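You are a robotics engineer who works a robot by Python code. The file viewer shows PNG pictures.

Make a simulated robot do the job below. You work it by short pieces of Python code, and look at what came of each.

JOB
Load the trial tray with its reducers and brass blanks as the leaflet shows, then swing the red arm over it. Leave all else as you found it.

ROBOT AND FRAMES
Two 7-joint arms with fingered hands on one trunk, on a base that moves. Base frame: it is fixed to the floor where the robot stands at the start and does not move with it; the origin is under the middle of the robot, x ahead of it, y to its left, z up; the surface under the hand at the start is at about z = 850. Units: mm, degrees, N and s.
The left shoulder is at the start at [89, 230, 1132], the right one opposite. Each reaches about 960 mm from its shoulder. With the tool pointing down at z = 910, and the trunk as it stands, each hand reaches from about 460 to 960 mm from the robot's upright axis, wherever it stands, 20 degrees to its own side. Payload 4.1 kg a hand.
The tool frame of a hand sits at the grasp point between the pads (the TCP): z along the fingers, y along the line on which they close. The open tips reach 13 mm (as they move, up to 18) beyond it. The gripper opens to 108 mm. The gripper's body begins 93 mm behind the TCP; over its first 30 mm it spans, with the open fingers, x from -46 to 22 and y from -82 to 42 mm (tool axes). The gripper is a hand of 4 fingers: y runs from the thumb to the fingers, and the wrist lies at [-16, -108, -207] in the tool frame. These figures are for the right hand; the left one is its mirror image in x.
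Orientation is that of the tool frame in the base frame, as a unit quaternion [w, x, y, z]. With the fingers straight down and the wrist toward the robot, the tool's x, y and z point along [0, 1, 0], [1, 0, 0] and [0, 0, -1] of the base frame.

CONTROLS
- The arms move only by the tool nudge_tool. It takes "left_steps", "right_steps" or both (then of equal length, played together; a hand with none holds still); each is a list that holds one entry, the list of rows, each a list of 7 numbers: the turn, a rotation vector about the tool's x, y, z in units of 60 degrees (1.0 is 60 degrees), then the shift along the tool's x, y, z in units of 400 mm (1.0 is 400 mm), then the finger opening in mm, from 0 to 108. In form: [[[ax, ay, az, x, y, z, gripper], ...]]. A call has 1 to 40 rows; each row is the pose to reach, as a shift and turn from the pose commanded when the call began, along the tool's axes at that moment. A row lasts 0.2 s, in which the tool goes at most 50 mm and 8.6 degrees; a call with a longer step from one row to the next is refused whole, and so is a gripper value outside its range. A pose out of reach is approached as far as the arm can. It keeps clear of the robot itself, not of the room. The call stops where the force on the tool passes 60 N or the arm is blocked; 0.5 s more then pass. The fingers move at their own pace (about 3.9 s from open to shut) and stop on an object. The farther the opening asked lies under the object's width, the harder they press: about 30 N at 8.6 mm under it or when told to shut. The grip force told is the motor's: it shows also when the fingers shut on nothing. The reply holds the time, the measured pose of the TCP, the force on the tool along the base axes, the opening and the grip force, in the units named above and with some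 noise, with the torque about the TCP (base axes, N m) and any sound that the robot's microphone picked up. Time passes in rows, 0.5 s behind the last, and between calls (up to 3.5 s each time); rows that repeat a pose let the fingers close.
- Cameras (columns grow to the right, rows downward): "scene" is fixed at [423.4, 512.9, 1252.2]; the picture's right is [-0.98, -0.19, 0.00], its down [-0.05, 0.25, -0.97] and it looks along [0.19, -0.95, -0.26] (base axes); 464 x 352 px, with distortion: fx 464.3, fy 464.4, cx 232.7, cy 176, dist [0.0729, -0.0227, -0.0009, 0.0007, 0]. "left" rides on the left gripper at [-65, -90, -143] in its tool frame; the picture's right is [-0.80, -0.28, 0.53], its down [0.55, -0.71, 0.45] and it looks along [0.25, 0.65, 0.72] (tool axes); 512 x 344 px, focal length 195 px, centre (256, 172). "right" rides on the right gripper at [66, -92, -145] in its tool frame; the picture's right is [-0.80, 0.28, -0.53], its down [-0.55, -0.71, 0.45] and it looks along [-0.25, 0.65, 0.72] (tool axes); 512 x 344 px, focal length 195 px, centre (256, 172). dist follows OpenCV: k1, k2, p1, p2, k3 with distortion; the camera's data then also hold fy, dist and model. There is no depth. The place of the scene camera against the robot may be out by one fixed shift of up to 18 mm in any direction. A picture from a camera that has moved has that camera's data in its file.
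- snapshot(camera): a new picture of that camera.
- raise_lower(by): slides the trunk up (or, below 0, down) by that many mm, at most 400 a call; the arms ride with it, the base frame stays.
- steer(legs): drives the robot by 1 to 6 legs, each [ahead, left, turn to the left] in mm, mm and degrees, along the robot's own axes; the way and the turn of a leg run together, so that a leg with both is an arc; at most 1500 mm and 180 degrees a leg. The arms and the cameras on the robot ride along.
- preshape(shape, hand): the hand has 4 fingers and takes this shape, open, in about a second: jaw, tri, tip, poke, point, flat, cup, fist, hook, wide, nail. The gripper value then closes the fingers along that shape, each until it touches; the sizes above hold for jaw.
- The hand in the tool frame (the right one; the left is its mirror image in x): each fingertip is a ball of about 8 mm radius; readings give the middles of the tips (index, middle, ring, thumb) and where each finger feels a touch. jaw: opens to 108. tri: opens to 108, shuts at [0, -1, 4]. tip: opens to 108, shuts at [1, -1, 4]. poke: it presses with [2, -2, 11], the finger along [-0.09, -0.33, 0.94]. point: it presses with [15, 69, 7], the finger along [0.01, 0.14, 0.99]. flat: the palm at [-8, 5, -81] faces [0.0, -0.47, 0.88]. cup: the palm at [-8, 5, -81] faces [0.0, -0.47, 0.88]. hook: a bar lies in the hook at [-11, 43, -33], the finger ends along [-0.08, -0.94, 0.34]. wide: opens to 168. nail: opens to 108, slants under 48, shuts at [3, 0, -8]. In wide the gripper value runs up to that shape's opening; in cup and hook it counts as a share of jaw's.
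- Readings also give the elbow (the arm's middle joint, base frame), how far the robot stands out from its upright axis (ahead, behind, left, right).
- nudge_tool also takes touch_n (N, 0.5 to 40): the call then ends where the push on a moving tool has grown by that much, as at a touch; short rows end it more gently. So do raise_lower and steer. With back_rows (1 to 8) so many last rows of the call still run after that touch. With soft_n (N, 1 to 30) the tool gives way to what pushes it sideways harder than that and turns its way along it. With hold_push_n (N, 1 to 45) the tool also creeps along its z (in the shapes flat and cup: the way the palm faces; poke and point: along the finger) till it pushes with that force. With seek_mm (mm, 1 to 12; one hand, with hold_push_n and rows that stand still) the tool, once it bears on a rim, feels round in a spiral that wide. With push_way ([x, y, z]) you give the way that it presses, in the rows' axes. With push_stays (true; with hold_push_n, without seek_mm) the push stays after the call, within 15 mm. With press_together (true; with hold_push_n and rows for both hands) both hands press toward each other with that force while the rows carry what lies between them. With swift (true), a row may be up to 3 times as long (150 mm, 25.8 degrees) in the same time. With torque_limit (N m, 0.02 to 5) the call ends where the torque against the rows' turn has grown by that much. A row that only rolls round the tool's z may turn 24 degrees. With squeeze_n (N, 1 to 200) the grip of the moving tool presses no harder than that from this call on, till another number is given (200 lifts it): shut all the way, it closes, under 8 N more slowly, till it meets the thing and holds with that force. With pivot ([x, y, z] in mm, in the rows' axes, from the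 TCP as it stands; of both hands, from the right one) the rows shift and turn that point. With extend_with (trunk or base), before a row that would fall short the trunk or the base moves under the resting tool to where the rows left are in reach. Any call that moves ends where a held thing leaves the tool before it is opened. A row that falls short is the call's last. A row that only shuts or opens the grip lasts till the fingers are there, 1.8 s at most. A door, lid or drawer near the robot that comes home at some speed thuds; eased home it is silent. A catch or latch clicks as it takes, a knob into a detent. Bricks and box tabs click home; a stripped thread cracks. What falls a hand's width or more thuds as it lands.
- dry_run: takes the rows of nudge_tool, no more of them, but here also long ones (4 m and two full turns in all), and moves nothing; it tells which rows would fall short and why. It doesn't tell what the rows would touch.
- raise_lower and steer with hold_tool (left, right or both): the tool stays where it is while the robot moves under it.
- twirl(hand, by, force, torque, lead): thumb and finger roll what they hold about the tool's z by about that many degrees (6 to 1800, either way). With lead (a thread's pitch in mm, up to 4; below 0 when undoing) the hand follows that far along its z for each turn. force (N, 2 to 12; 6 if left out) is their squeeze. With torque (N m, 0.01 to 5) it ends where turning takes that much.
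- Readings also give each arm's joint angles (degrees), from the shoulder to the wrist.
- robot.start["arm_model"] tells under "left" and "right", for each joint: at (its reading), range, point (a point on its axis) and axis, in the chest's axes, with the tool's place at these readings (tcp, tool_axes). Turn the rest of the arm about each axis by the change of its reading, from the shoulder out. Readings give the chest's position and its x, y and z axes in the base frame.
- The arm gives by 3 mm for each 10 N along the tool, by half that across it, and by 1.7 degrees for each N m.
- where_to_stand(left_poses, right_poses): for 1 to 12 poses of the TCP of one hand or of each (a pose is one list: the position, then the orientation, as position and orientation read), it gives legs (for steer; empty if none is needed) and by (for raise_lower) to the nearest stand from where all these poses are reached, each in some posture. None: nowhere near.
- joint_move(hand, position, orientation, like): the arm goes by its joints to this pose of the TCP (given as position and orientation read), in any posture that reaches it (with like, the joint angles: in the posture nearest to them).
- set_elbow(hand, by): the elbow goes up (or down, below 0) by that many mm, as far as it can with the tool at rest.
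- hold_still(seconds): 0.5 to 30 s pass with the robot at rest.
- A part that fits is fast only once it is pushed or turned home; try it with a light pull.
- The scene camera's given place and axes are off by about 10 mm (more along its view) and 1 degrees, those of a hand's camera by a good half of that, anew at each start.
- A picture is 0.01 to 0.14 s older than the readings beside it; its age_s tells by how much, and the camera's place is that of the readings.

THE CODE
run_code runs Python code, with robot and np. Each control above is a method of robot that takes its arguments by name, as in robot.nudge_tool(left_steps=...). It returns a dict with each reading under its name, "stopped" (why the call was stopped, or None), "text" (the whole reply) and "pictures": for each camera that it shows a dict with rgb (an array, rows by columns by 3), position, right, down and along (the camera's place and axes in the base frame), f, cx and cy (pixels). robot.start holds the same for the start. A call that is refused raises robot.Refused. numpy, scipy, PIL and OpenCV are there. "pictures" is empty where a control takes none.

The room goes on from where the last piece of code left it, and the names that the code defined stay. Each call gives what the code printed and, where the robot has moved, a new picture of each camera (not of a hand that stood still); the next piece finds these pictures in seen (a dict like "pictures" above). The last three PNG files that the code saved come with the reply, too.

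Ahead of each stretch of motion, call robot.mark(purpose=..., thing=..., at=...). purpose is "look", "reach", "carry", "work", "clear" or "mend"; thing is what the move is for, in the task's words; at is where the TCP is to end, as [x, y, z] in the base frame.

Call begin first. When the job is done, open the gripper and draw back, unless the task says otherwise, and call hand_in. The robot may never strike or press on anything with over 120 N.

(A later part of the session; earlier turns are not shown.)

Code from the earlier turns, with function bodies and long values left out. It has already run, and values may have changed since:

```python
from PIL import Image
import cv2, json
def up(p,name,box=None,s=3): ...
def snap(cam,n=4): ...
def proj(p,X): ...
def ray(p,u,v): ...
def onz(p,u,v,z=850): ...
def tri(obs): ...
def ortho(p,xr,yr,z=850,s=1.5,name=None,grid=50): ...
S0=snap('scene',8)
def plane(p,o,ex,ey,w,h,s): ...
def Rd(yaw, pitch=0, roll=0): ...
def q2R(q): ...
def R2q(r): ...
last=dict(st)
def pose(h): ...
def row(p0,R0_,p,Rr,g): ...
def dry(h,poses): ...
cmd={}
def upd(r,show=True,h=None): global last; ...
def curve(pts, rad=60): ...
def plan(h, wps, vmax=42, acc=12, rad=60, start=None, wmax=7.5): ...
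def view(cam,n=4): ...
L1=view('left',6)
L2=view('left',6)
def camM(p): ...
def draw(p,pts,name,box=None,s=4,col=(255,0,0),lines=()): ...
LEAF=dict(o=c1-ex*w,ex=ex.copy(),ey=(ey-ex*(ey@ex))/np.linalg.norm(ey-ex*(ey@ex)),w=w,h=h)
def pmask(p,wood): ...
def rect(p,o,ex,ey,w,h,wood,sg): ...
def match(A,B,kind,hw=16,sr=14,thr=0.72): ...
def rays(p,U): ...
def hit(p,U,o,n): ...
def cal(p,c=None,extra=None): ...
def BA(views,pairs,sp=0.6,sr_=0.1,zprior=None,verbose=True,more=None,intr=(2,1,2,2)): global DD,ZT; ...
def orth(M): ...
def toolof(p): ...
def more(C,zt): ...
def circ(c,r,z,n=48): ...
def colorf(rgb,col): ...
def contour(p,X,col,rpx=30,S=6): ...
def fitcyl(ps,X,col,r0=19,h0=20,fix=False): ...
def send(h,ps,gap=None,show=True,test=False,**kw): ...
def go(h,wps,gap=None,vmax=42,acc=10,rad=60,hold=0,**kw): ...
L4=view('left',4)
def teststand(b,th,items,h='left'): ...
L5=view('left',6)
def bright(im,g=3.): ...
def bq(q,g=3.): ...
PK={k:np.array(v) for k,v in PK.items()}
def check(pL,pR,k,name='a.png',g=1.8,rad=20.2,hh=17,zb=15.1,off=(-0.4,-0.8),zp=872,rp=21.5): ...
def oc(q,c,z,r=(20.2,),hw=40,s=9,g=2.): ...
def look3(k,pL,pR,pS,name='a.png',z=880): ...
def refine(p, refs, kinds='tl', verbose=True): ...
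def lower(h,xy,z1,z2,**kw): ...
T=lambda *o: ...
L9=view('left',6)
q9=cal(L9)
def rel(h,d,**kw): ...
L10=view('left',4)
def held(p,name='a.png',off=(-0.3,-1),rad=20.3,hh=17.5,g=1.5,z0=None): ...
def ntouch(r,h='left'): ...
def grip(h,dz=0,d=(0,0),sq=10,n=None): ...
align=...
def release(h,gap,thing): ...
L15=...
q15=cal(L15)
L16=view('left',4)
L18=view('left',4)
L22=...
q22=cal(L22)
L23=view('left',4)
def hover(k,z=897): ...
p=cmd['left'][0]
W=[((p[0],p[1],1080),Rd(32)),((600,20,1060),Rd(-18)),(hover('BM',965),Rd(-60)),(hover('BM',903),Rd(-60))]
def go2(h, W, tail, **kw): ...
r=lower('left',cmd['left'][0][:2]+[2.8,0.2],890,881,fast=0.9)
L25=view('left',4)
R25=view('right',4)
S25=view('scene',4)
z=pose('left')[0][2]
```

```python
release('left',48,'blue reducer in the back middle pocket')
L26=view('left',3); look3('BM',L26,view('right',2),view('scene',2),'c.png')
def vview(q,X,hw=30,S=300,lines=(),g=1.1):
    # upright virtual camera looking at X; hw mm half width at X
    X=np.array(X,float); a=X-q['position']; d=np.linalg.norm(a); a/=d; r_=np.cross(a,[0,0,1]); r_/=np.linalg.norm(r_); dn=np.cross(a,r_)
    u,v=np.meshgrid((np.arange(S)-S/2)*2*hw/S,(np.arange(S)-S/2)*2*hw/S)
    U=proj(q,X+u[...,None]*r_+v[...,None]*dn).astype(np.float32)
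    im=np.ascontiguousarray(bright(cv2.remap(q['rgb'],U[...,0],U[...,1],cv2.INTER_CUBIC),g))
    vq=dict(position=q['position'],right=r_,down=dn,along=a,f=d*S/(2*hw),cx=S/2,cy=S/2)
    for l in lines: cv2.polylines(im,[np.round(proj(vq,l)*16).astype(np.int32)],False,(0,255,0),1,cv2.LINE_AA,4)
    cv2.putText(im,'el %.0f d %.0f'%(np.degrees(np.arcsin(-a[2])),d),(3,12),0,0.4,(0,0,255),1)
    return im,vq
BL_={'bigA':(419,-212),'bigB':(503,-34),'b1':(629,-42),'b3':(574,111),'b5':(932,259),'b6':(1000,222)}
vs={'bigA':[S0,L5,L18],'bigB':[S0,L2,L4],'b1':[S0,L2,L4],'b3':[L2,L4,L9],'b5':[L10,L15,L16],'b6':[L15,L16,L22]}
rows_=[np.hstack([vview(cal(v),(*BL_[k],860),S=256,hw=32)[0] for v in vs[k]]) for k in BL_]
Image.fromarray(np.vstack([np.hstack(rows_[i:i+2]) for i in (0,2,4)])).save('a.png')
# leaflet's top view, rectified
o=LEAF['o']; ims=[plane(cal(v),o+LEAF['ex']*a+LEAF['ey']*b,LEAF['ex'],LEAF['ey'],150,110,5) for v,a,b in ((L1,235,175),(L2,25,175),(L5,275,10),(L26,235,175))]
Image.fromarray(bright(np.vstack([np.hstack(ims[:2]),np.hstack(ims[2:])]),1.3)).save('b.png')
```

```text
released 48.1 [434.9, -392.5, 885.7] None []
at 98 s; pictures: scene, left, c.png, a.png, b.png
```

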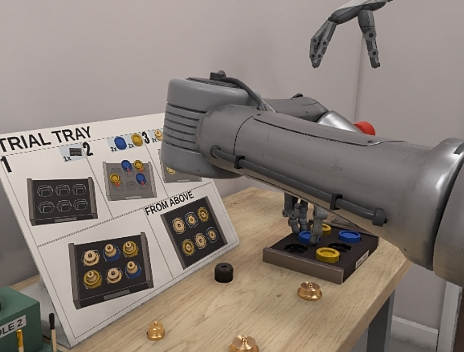

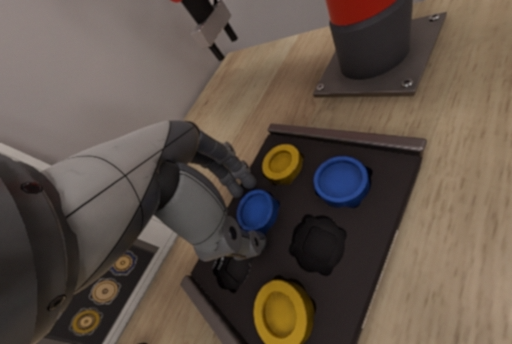

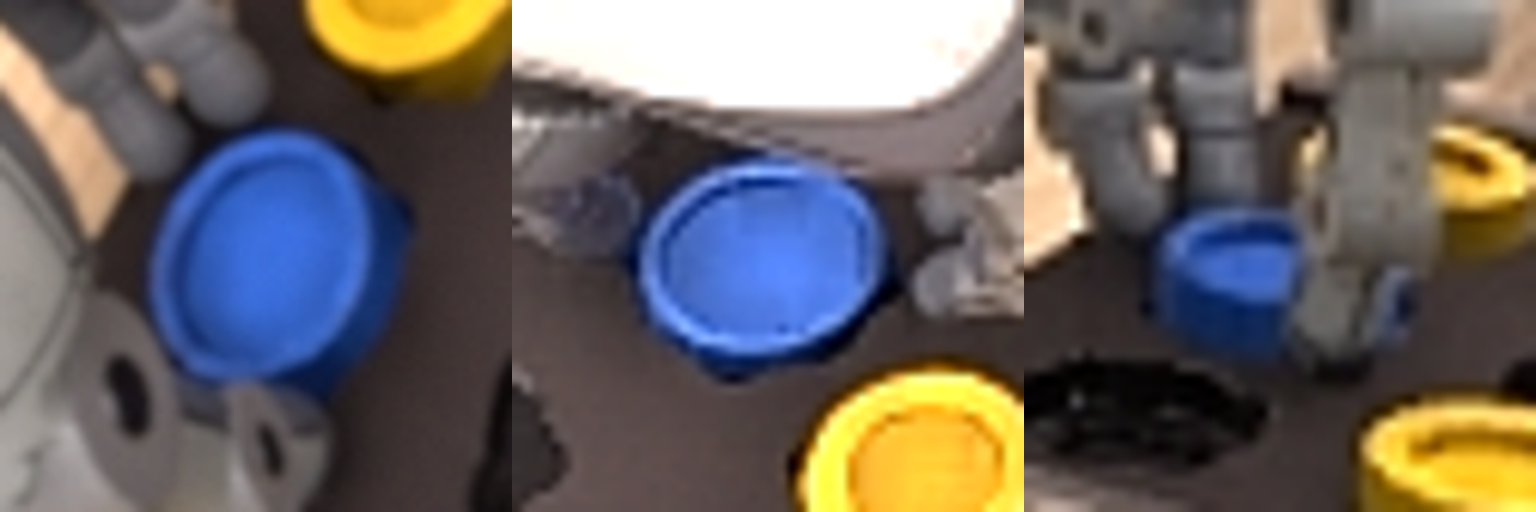

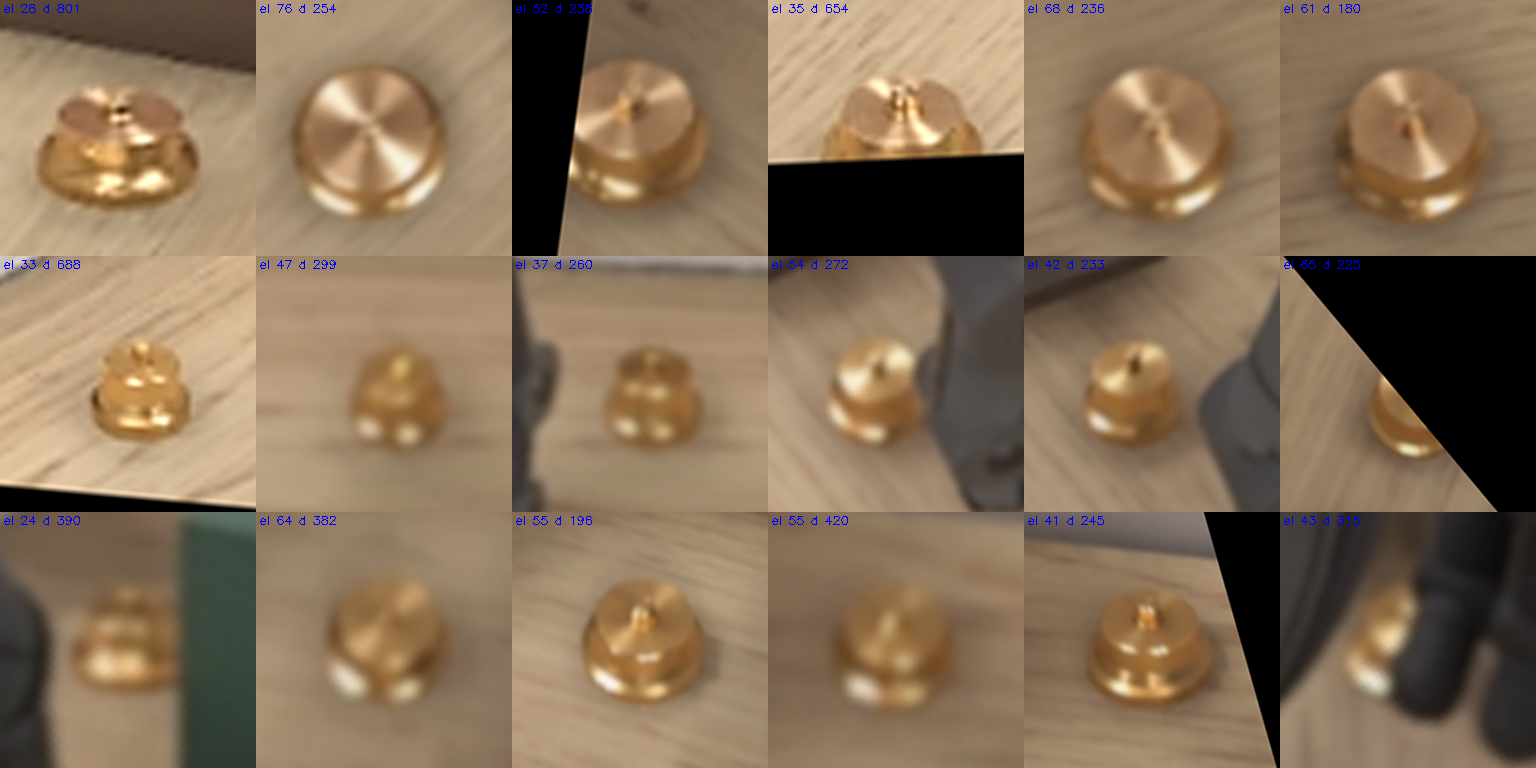

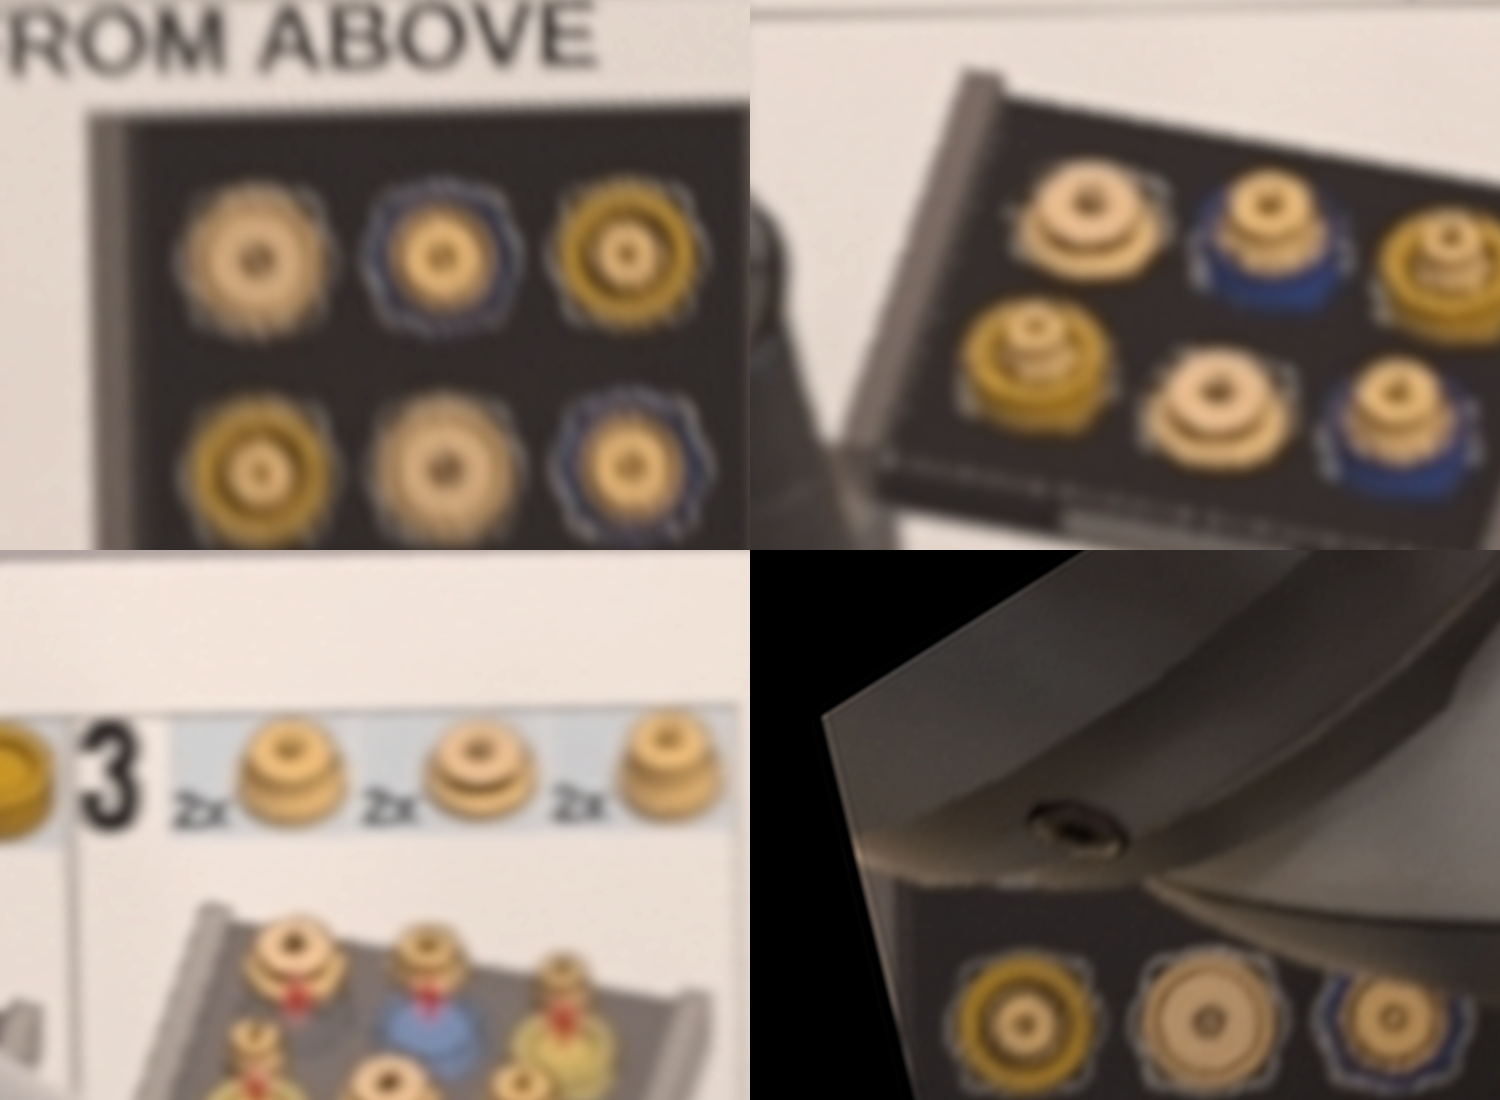

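```python
pk={'bigA':[(S0,120,116),(L5,114,126)],'bigB':[(L2,133,127),(L4,133,124)],'b1':[(S0,141,106),(L4,141,115)],'b3':[(L2,108,114),(L4,109,113)],'b5':[(L15,132,108),(L16,131,108)],'b6':[(L16,125,109),(L15,126,110)]}
for k in pk:
    o=[]
    for v,a,b in pk[k]:
        vq=vview(cal(v),(*BL_[k],860),S=256,hw=32)[1]; o.append(onz(vq,a,b,866)[:2])
    print(k,np.round(o,1))
    pk[k]=np.mean(o,0)
BLK=pk
p=cmd['left'][0]; b=BLK['bigA']
W=[((p[0],p[1],945),Rd(-60)),((*b,945),Rd(-55)),((*b,890),Rd(-55))]
go2('left',W,[3,5],test=True,rad=[40,40],acc=7)
robot.mark(purpose='reach',thing='first large brass blank',at=[float(b[0]),float(b[1]),866])
r=go2('left',W,[3,5],gap=52,rad=[40,40],acc=7)
L27=view('left',4); R27=view('right',4); S27=view('scene',4)
def under(p,r1,r2,name='a.png',z0=850,g=1.2):
    t,rr=toolof(p); q=cal(p)
    a=np.hstack([oc(q,t[:2],z0+16,(r2,),s=10,hw=32,g=g),oc(q,t[:2],z0+1,(r1,),s=10,hw=32,g=g)])
    Image.fromarray(a).save(name); print('tool',t.round(1),'cmd',cmd['left'][0].round(1))
under(L27,20,16)
```

```text
bigA [[ 421.  -206.9]
 [ 421.6 -209.6]]
bigB [[500.6 -33.5]
 [500.5 -33.7]]
b1 [[626.3 -43.9]
 [625.6 -44.3]]
b3 [[571.3 115.1]
 [570.5 114.3]]
b5 [[934.4 257.7]
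 [933.8 258.2]]
b6 [[1000.4  222.7]
 [1001.3  222.2]]
14 every row is in reach
left fingertips at the last pose, as now bent (base frame): [[432.0, -240.0, 878.0], [448.0, -229.0, 879.0], [440.0, -187.0, 944.0], [405.0, -181.0, 880.0]]
time_s: 101.3
left_position: [421.1, -209.3, 883.9]
left_orientation: [0.001, 0.954, 0.301, -0.001]
left_contact_force: [0.2, 0.6, -0.1]
left_moment: [-0.01, -0.04, -0.04]
left_finger_gap: 50.8
left_grip_force: 0.1
left_shape: tri
left_fingertips: [[-9.7, 33.9, 5.5], [10.5, 33.8, 3.7], [27.3, -8.4, -60.1], [2.9, -33.3, 2.9]]
left_joint angles: [94.7, 33.1, -79.6, 119.4, -122.0, 74.1, -96.2]
left_elbow: [597.3, 122.2, 1179.4]
left joints allow a turn about the tool's z of: [50.0, -300.0]
robot x, y, heading: [47.1, 65.0, -25.9]
stopped None | err [-0.2 -1.  -1.1] [-0.14  0.07  0.02]
tool [ 421.2 -210.5  883.8] cmd [ 421.3 -208.3  885. ]
at 101 s; pictures: scene, left, a.png
```

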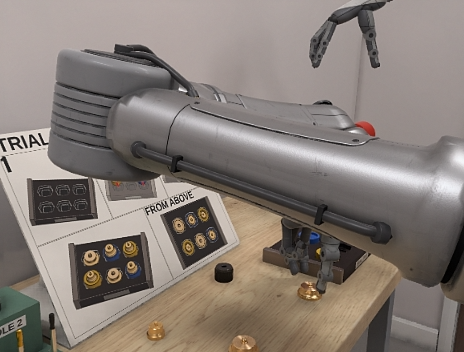

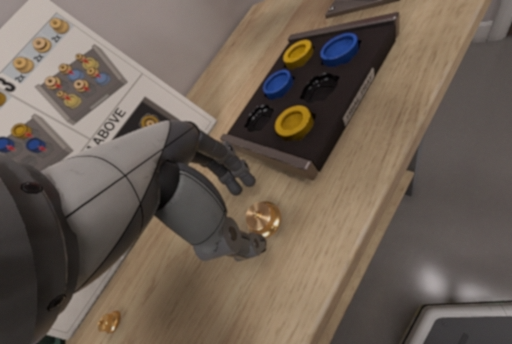

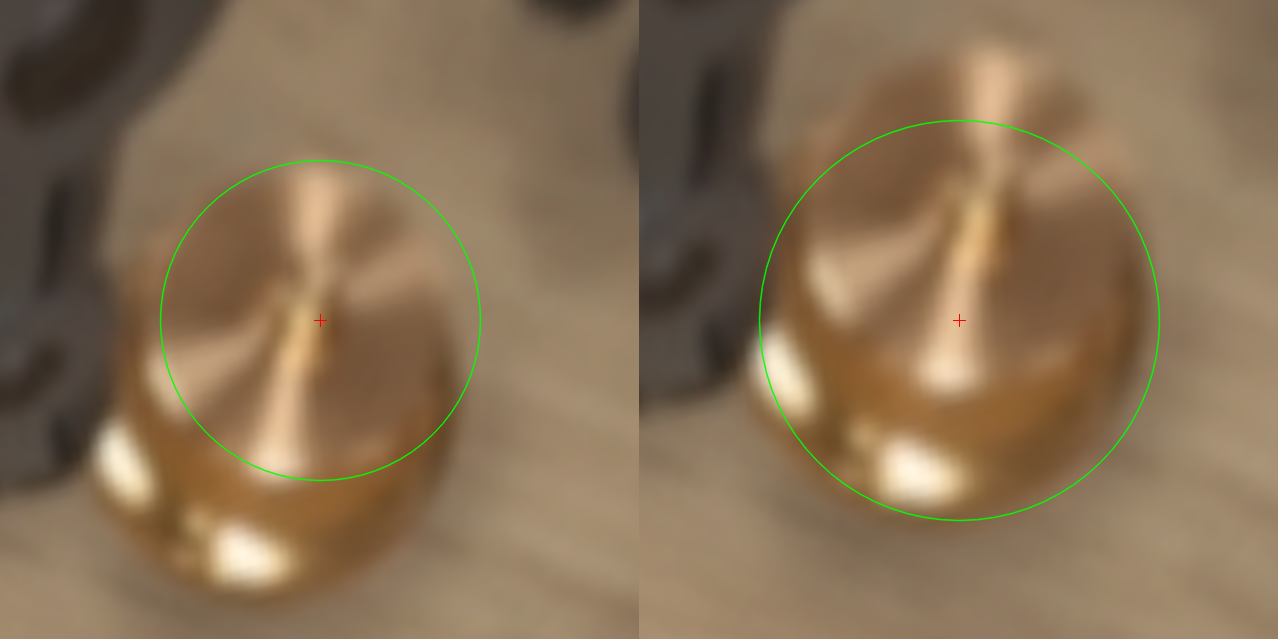

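```python
def take(d,z,gap,sq=10):
    p0,r0=cmd['left']
    r=go('left',[(p0+[d[0],d[1],(z-p0[2])*.5],r0),((p0[0]+d[0],p0[1]+d[1],z),r0)],gap=gap,vmax=6,acc=2.5,show=False)
    print('down at',last['left_position'],last['left_contact_force'])
    return grip('left',sq=sq)
r=take((0.7,0.5),866.5,48)
L28=view('left',4); S28=view('scene',4)
under(L28,20,16)
Image.fromarray(vview(cal(S28),(*BLK['bigA'],865),hw=50,S=800)[0]).save('b.png')
```

```text
down at [421.3, -207.8, 863.7] [-0.2, -0.7, -0.5]
{'position': [420.8, -207.7, 865.2], 'finger_gap': 27.6, 'grip_force': 8.8, 'fingertips': [[-9.3, 19.8, 4.2], [9.5, 21.2, 4.8], [27.0, -7.6, -66.6], [1.6, -22.6, 3.5]], 'contact_force': [0.1, 0.0, 3.3]} [[-7.3, 17.1, 8.1], [6.3, 18.4, 11.8], None, [1.0, -16.3, 4.5]]
tool [ 421.1 -208.9  865.3] cmd [ 422.  -207.8  866.5]
at 105 s; pictures: scene, left, a.png, b.png
```

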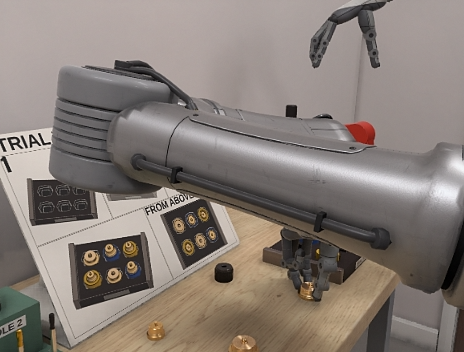

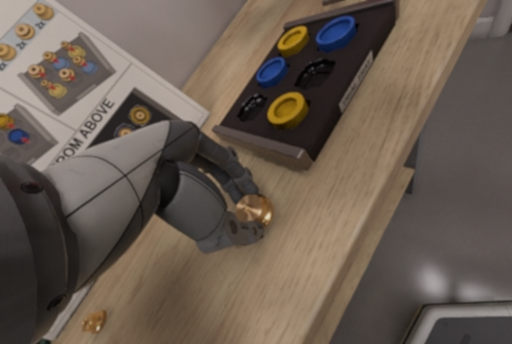

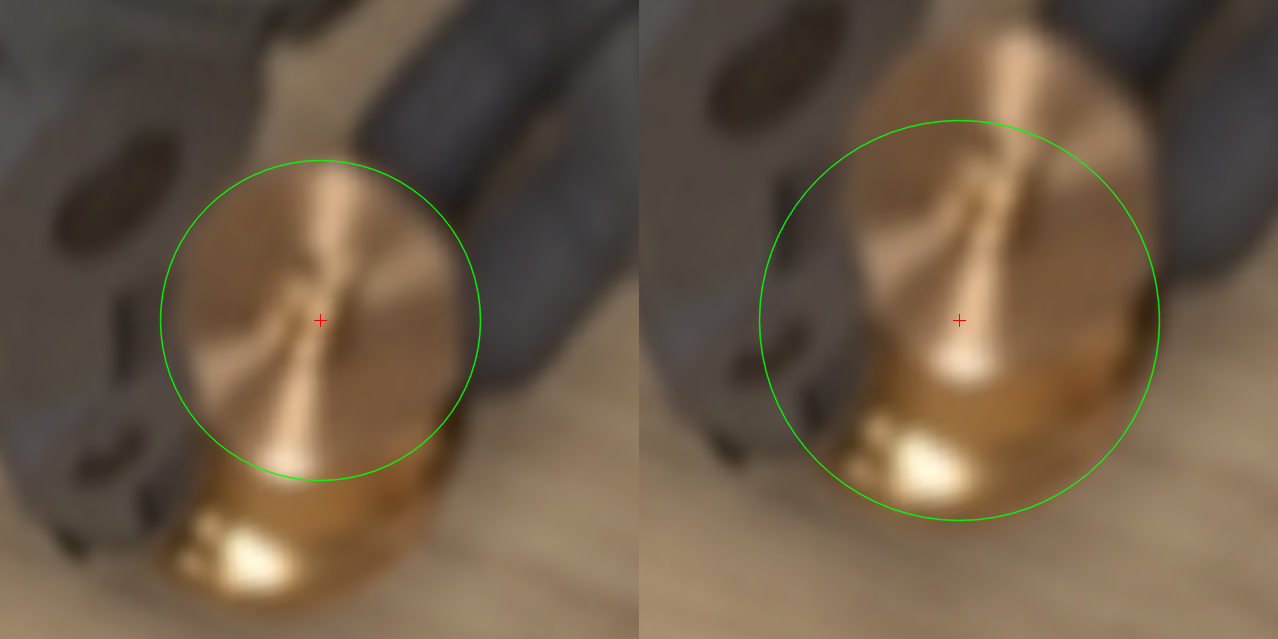

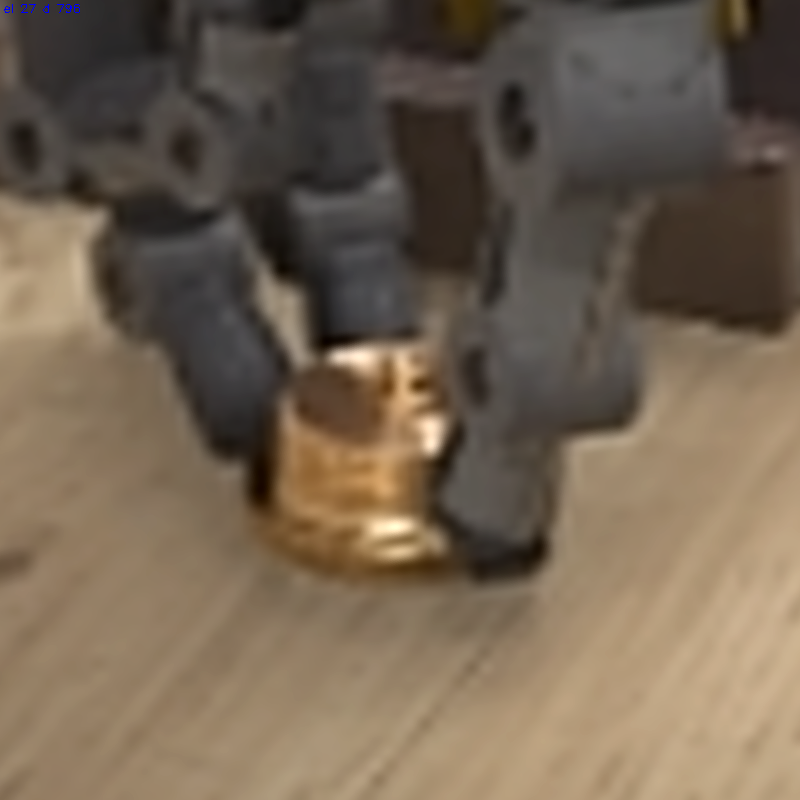

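```python
def carry(k,via,zh,thing,rad,head=(1,2.5,5),off=(0.8,0),yaw=-60,ztop=955,test=False):
    p,r0=cmd['left']; xy=PK[k]+off
    ps=[(p+[0,0,d],r0) for d in head]
    ps+=plan('left',via+[((*xy,ztop),Rd(yaw)),((*xy,zh+9),Rd(yaw))],start=ps[-1],acc=7,rad=rad,vmax=45)
    ps+=[(ps[-1][0]-[0,0,d],ps[-1][1]) for d in (3,5.5,7.5,9)]
    if not test: robot.mark(purpose='carry',thing=thing,at=[float(xy[0]),float(xy[1]),zh-10.])
    return send('left',ps,test=test)
p=cmd['left'][0]
r=carry('FM',[((p[0],p[1],945),Rd(-55))],895,'large blank to the front middle pocket',[35,30],ztop=945)
L29=view('left',4); R29=view('right',4); S29=view('scene',4)
z=pose('left')[0][2]; align('FM',L29,R29,S29,z-15,z,rb=20,rt=16,gl=1.2);
box=(226,182,282,238)
Image.fromarray(np.hstack([draw(bq(cal(p),1.3),[],None,box,10) for p in (L28,L29)])).save('b.png')
```

```text
time_s: 108.8
left_position: [373.5, -368.2, 892.4]
left_orientation: [0.002, 0.966, 0.26, -0.001]
left_contact_force: [-0.3, 0.3, -1.7]
left_moment: [0.01, 0.03, -0.05]
left_finger_gap: 24.7
left_grip_force: 9.5
left_shape: tri
left_fingertips: [[-10.9, 19.0, 4.6], [9.5, 21.2, 4.8], [26.9, -5.2, -69.8], [1.6, -22.6, 3.5]]
left_touch: [[-8.4, 13.8, 5.5], [4.5, 18.1, 12.3], -, [1.4, -17.3, 4.7]]
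left_joint angles: [99.7, 12.2, -77.8, 91.1, -117.9, 69.4, -107.4]
left_elbow: [530.7, -2.5, 1171.1]
left joints allow a turn about the tool's z of: [40.0, -60.0]
robot x, y, heading: [47.1, 65.0, -25.9]
stopped None | err [ 1.5 -0.1 -2.6] [-0.25  0.05  0.13]
refine left 137 [ 0.06 -0.04 -0.02 -1.3   0.39 -0.09]
tcp by picture [ 371.9 -369.3  893.7] reading [ 373.5 -368.2  892.4] target [ 371.2 -368.1]
at 109 s; pictures: scene, left, a.png, b.png
```

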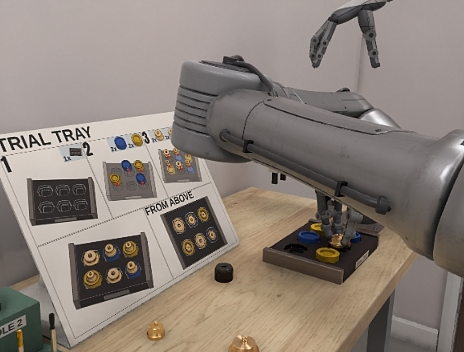

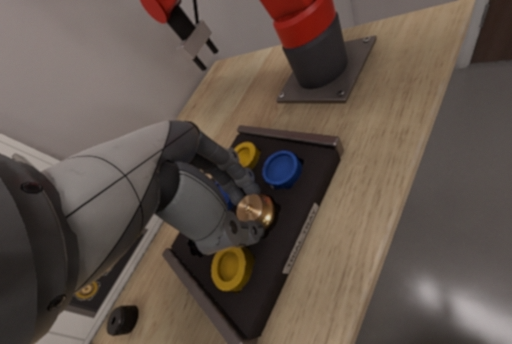

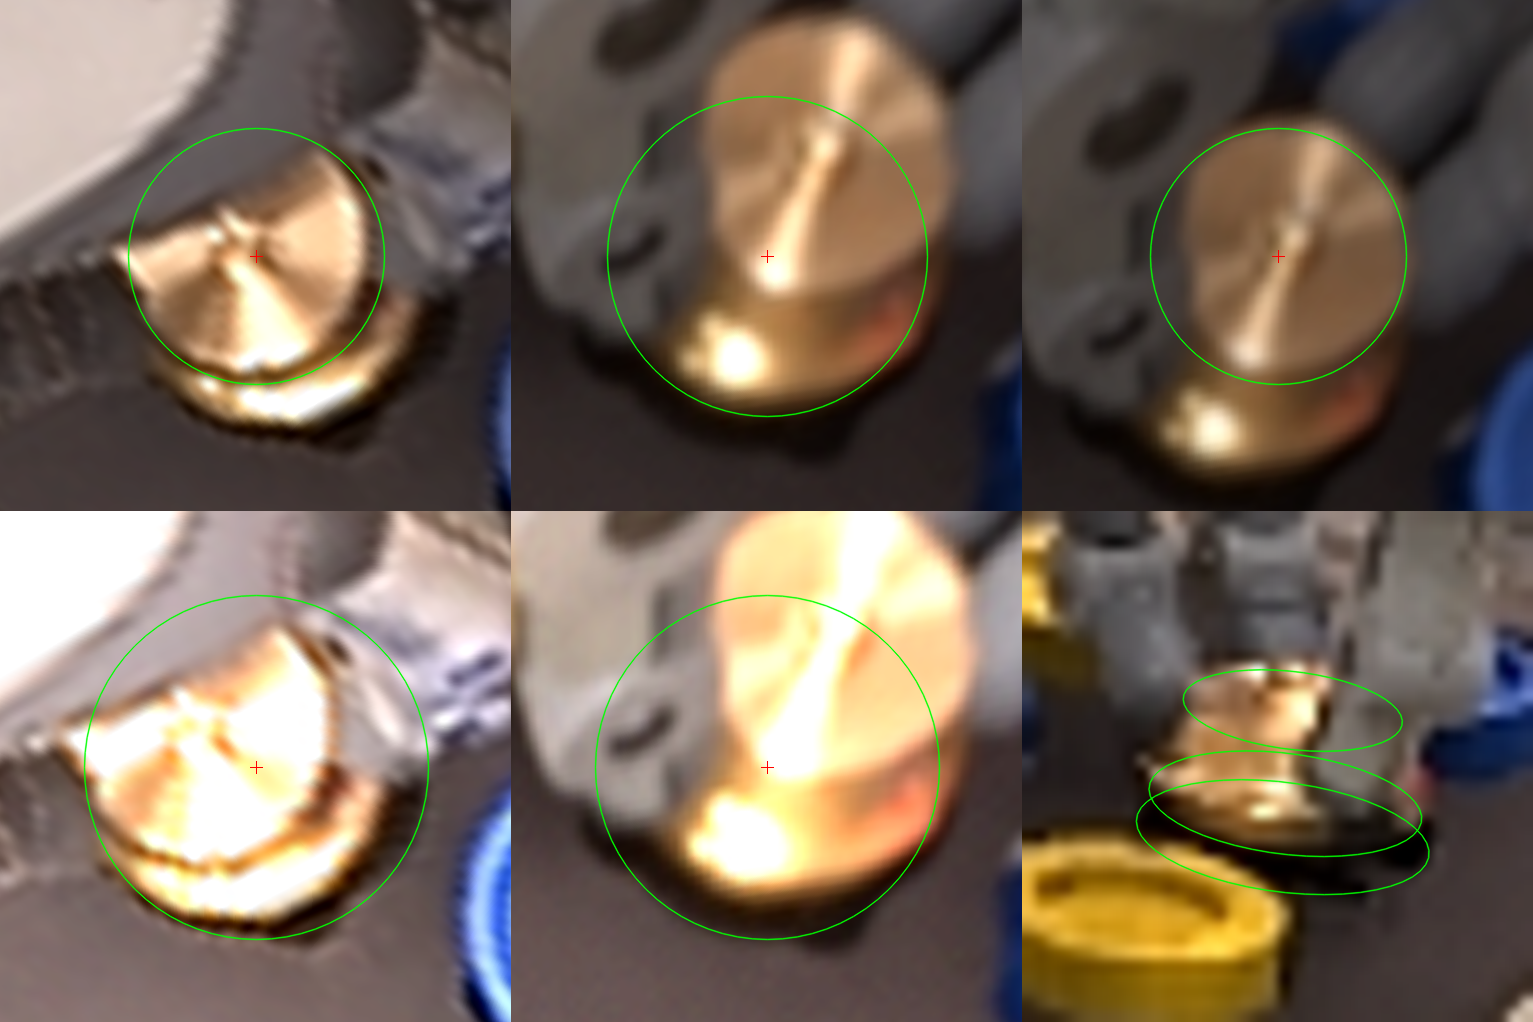

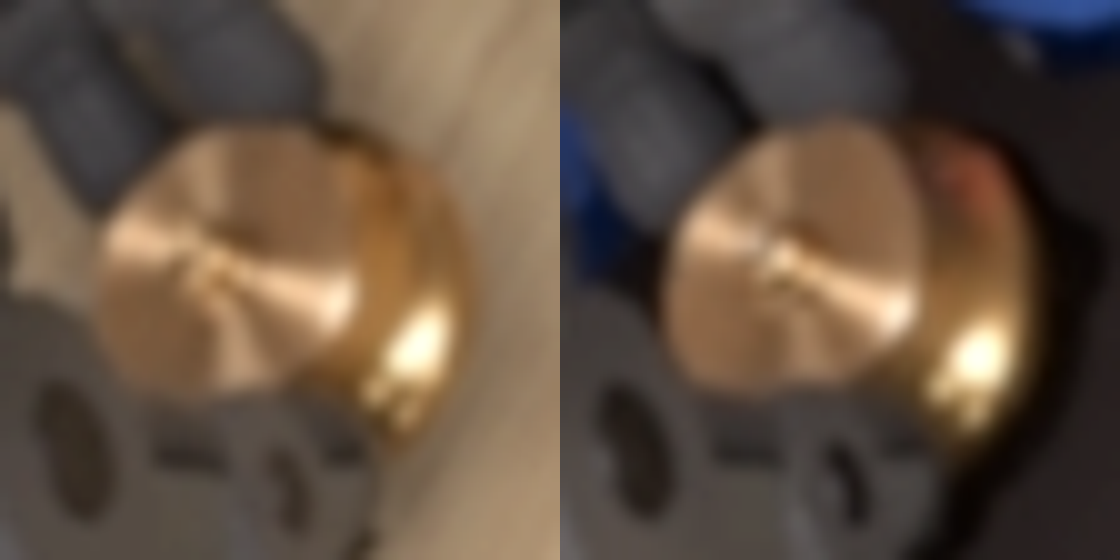

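```python
r=lower('left',cmd['left'][0][:2]+[-0.8,-0.5],891,881,fast=1.3)
L30=view('left',4); R30=view('right',4); S30=view('scene',4)
z=pose('left')[0][2]; align('FM',L30,R30,S30,z-14,z+1,rb=20,rt=16,gl=1.2);
```

```text
time_s: 112.1
left_position: [371.2, -369.8, 885.4]
left_orientation: [0.002, 0.966, 0.26, -0.002]
left_contact_force: [-0.7, -0.5, 0.8]
left_moment: [-0.04, -0.04, -0.01]
left_finger_gap: 24.9
left_grip_force: 9.8
left_shape: tri
left_fingertips: [[-10.6, 17.7, 3.8], [9.7, 20.1, 4.4], [26.9, -5.2, -69.8], [1.6, -22.6, 3.5]]
left_touch: [[-8.7, 14.9, 6.6], [5.8, 17.6, 11.9], -, [0.6, -16.3, 4.4]]
left_joint angles: [99.1, 11.8, -78.5, 91.1, -118.7, 69.0, -106.9]
left_elbow: [528.2, -4.9, 1168.1]
left joints allow a turn about the tool's z of: [40.0, -60.0]
robot x, y, heading: [47.1, 65.0, -25.9]
stopped in row 14 (left hand): the force on the tool changed by as much as was asked; the commanded pose now lies on the row's line, as far along as the tool got
stopped stopped in row 14 (left hand): the force on the tool changed by as much as was asked; the commanded pose now lies on the row's line, as far along as the tool got | err [0. 0. 0.] [0. 0. 0.]
refine left 133 [ 0.05 -0.05  0.06  0.25  0.32  0.63]
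tcp by picture [ 371.6 -369.5  884.8] reading [ 371.2 -369.8  885.4] target [ 371.2 -368.1]
at 112 s; pictures: scene, left, a.png
```

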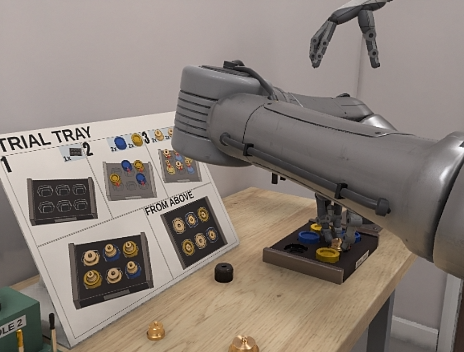

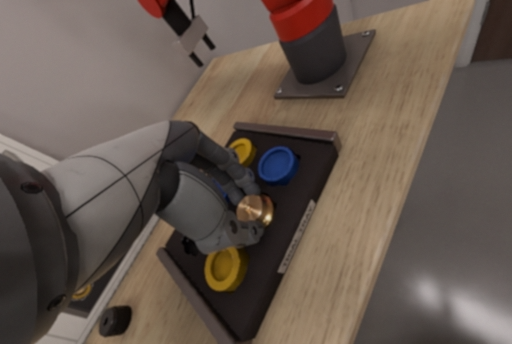

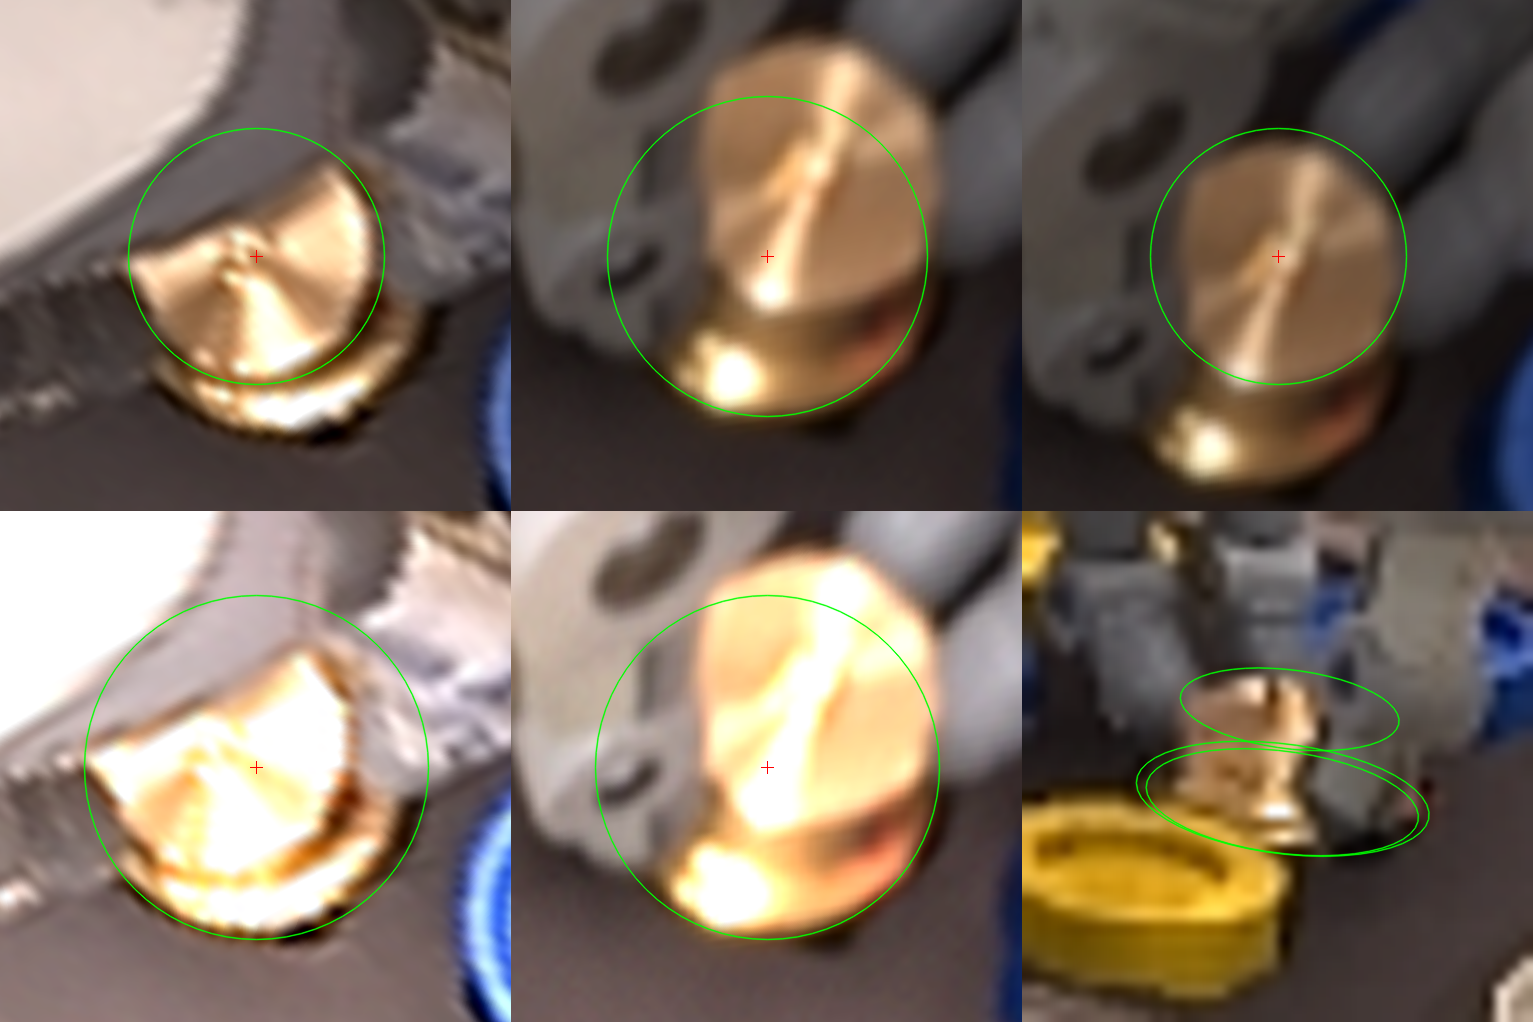

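```python
release('left',42,'large blank in the front middle pocket')
L31=view('left',3);R31=view('right',3);S31=view('scene',3); look3('FM',L31,R31,S31,'c.png')
p=cmd['left'][0]; b=BLK['bigB']+[0.7,0]
W=[((p[0],p[1],950),Rd(-60)),((*b,950),Rd(-40)),((*b,892),Rd(-40))]
go2('left',W,[3,5],test=True,rad=[40,40],acc=7)
robot.mark(purpose='reach',thing='second large brass blank',at=[float(b[0]),float(b[1]),866])
r=go2('left',W,[3,5],gap=50,rad=[40,40],acc=7)
L32=view('left',4); R32=view('right',4); S32=view('scene',4)
under(L32,20,15.3)
up(bq(R32,1.3),'b.png',(0,140,190,300),6)
```

```text
released 42.2 [371.2, -369.7, 885.5] None []
18 every row is in reach
left fingertips at the last pose, as now bent (base frame): [[517.0, -60.0, 881.0], [529.0, -44.0, 880.0], [513.0, -8.0, 945.0], [479.0, -13.0, 881.0]]
time_s: 117.5
left_position: [501.4, -34.4, 884.7]
left_orientation: [-0.001, 0.905, 0.425, -0.003]
left_contact_force: [0.4, 0.5, -0.3]
left_moment: [0.03, -0.01, -0.01]
left_finger_gap: 49.0
left_grip_force: 0.0
left_shape: tri
left_fingertips: [[-10.8, 32.9, 3.8], [9.1, 31.6, 4.3], [26.4, -7.6, -60.4], [3.1, -32.6, 3.4]]
left_joint angles: [87.3, 62.1, -78.6, 137.9, -122.8, 76.0, -92.7]
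left_elbow: [602.2, 319.9, 1184.6]
left joints allow a turn about the tool's z of: [50.0, -300.0]
robot x, y, heading: [47.1, 65.0, -25.9]
stopped None | err [ 0.2 -0.8 -2.3] [-0.04  0.36  0.31]
tool [501.  -34.9 884.8] cmd [501.2 -33.6 887. ]
at 118 s; pictures: scene, left, c.png, a.png, b.png
```

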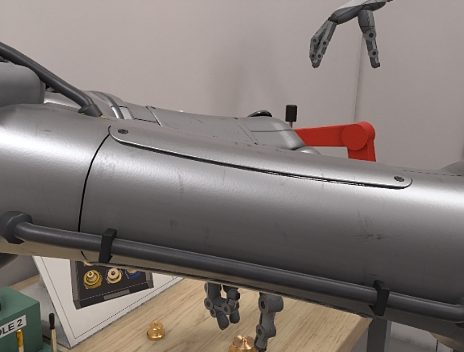

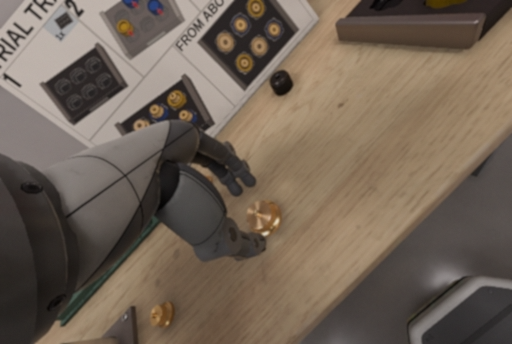

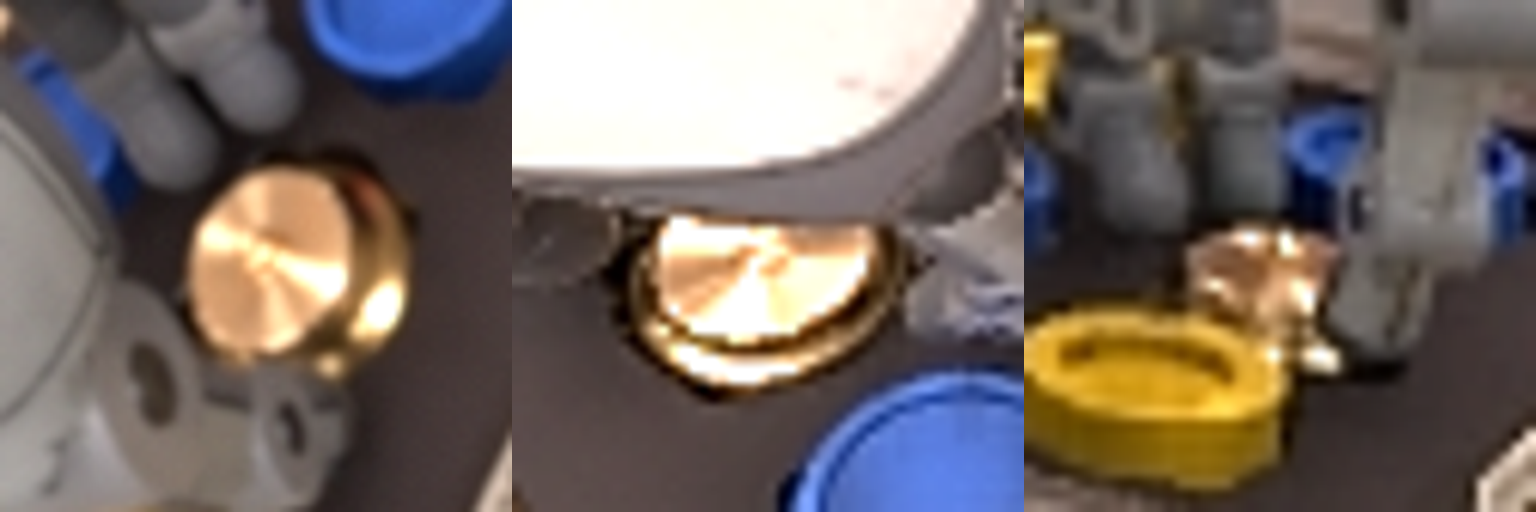

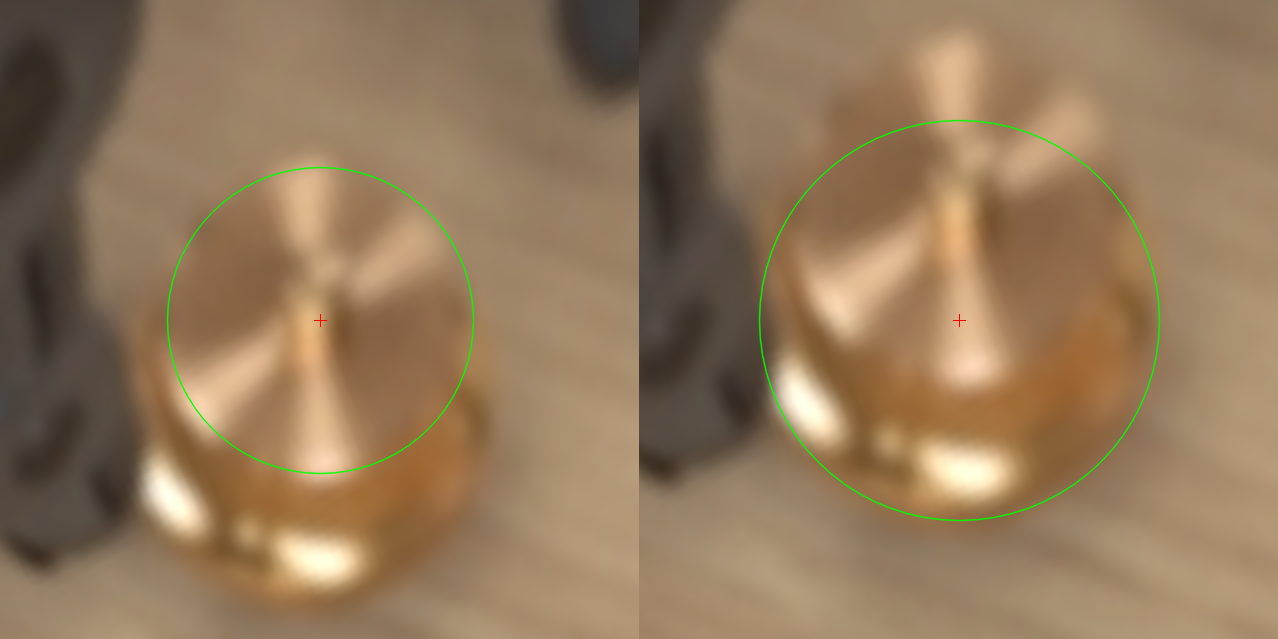

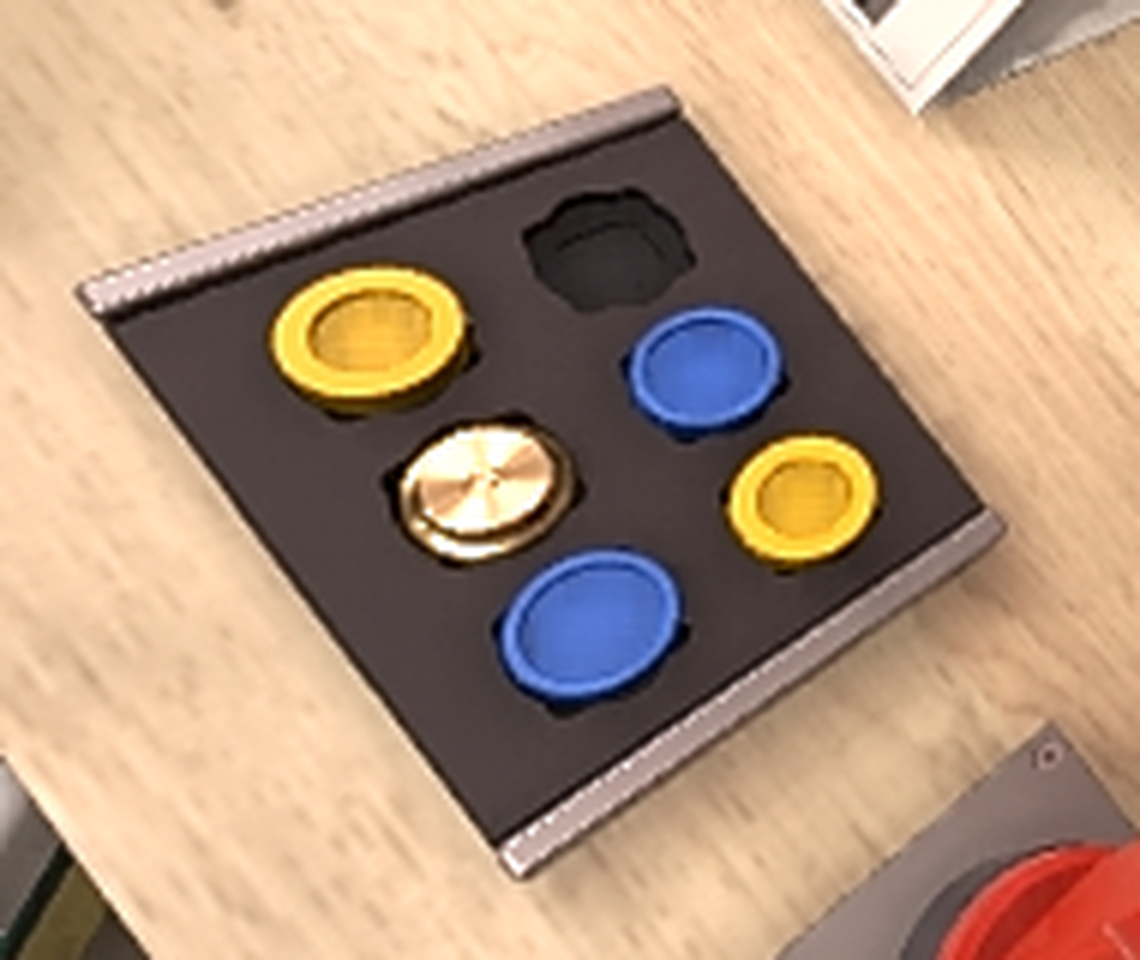

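```python
r=take((0.5,-0.3),868.6,46)
L33=view('left',3)
if ntouch(r)>=3 and last['left_grip_force']>6:
    p=cmd['left'][0]
    r=carry('BL',[((p[0],p[1],945),Rd(-42))],896,'large blank to the back left pocket',[40,30],ztop=945,off=(0.5,-0.3))
    L34=view('left',4); R34=view('right',4); S34=view('scene',4)
    z=pose('left')[0][2]; align('BL',L34,R34,S34,z-15,z,rb=20,rt=15.3,gl=1.2)
```

```text
down at [500.1, -33.7, 867.4] [-0.9, -0.3, 0.2]
{'position': [500.6, -33.9, 867.8], 'finger_gap': 26.5, 'grip_force': 7.1, 'fingertips': [[-8.5, 17.5, 3.6], [8.8, 21.4, 5.6], [26.2, -7.7, -65.9], [1.0, -23.1, 2.1]], 'contact_force': [0.5, -0.4, 0.6]} [[-6.6, 11.7, 4.0], [4.7, 17.7, 13.1], None, [2.1, -15.7, 2.9]]
time_s: 125.8
left_position: [452.5, -341.8, 894.4]
left_orientation: [-0.001, 0.966, 0.259, -0.001]
left_contact_force: [-0.6, 0.5, -1.0]
left_moment: [-0.01, -0.01, 0.01]
left_finger_gap: 24.9
left_grip_force: 9.8
left_shape: tri
left_fingertips: [[-8.5, 17.5, 3.6], [10.0, 19.1, 4.2], [28.1, -4.3, -70.7], [0.8, -22.7, 3.0]]
left_touch: [[-6.0, 12.4, 4.4], [7.0, 14.0, 4.8], -, [2.6, -15.1, 2.9]]
left_joint angles: [96.2, 21.6, -78.5, 91.6, -115.7, 64.6, -116.5]
left_elbow: [566.5, 53.2, 1164.0]
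left joints allow a turn about the tool's z of: [30.0, -100.0]
robot x, y, heading: [47.1, 65.0, -25.9]
stopped None | err [-0.2  0.2 -1.6] [0.08 0.14 0.02]
refine left 159 [ 0.   -0.1   0.01  0.03  0.66 -0.31]
tcp by picture [ 452.5 -341.9  894.9] reading [ 452.5 -341.8  894.4] target [ 452.2 -341.7]
at 126 s; pictures: scene, left, a.png
```

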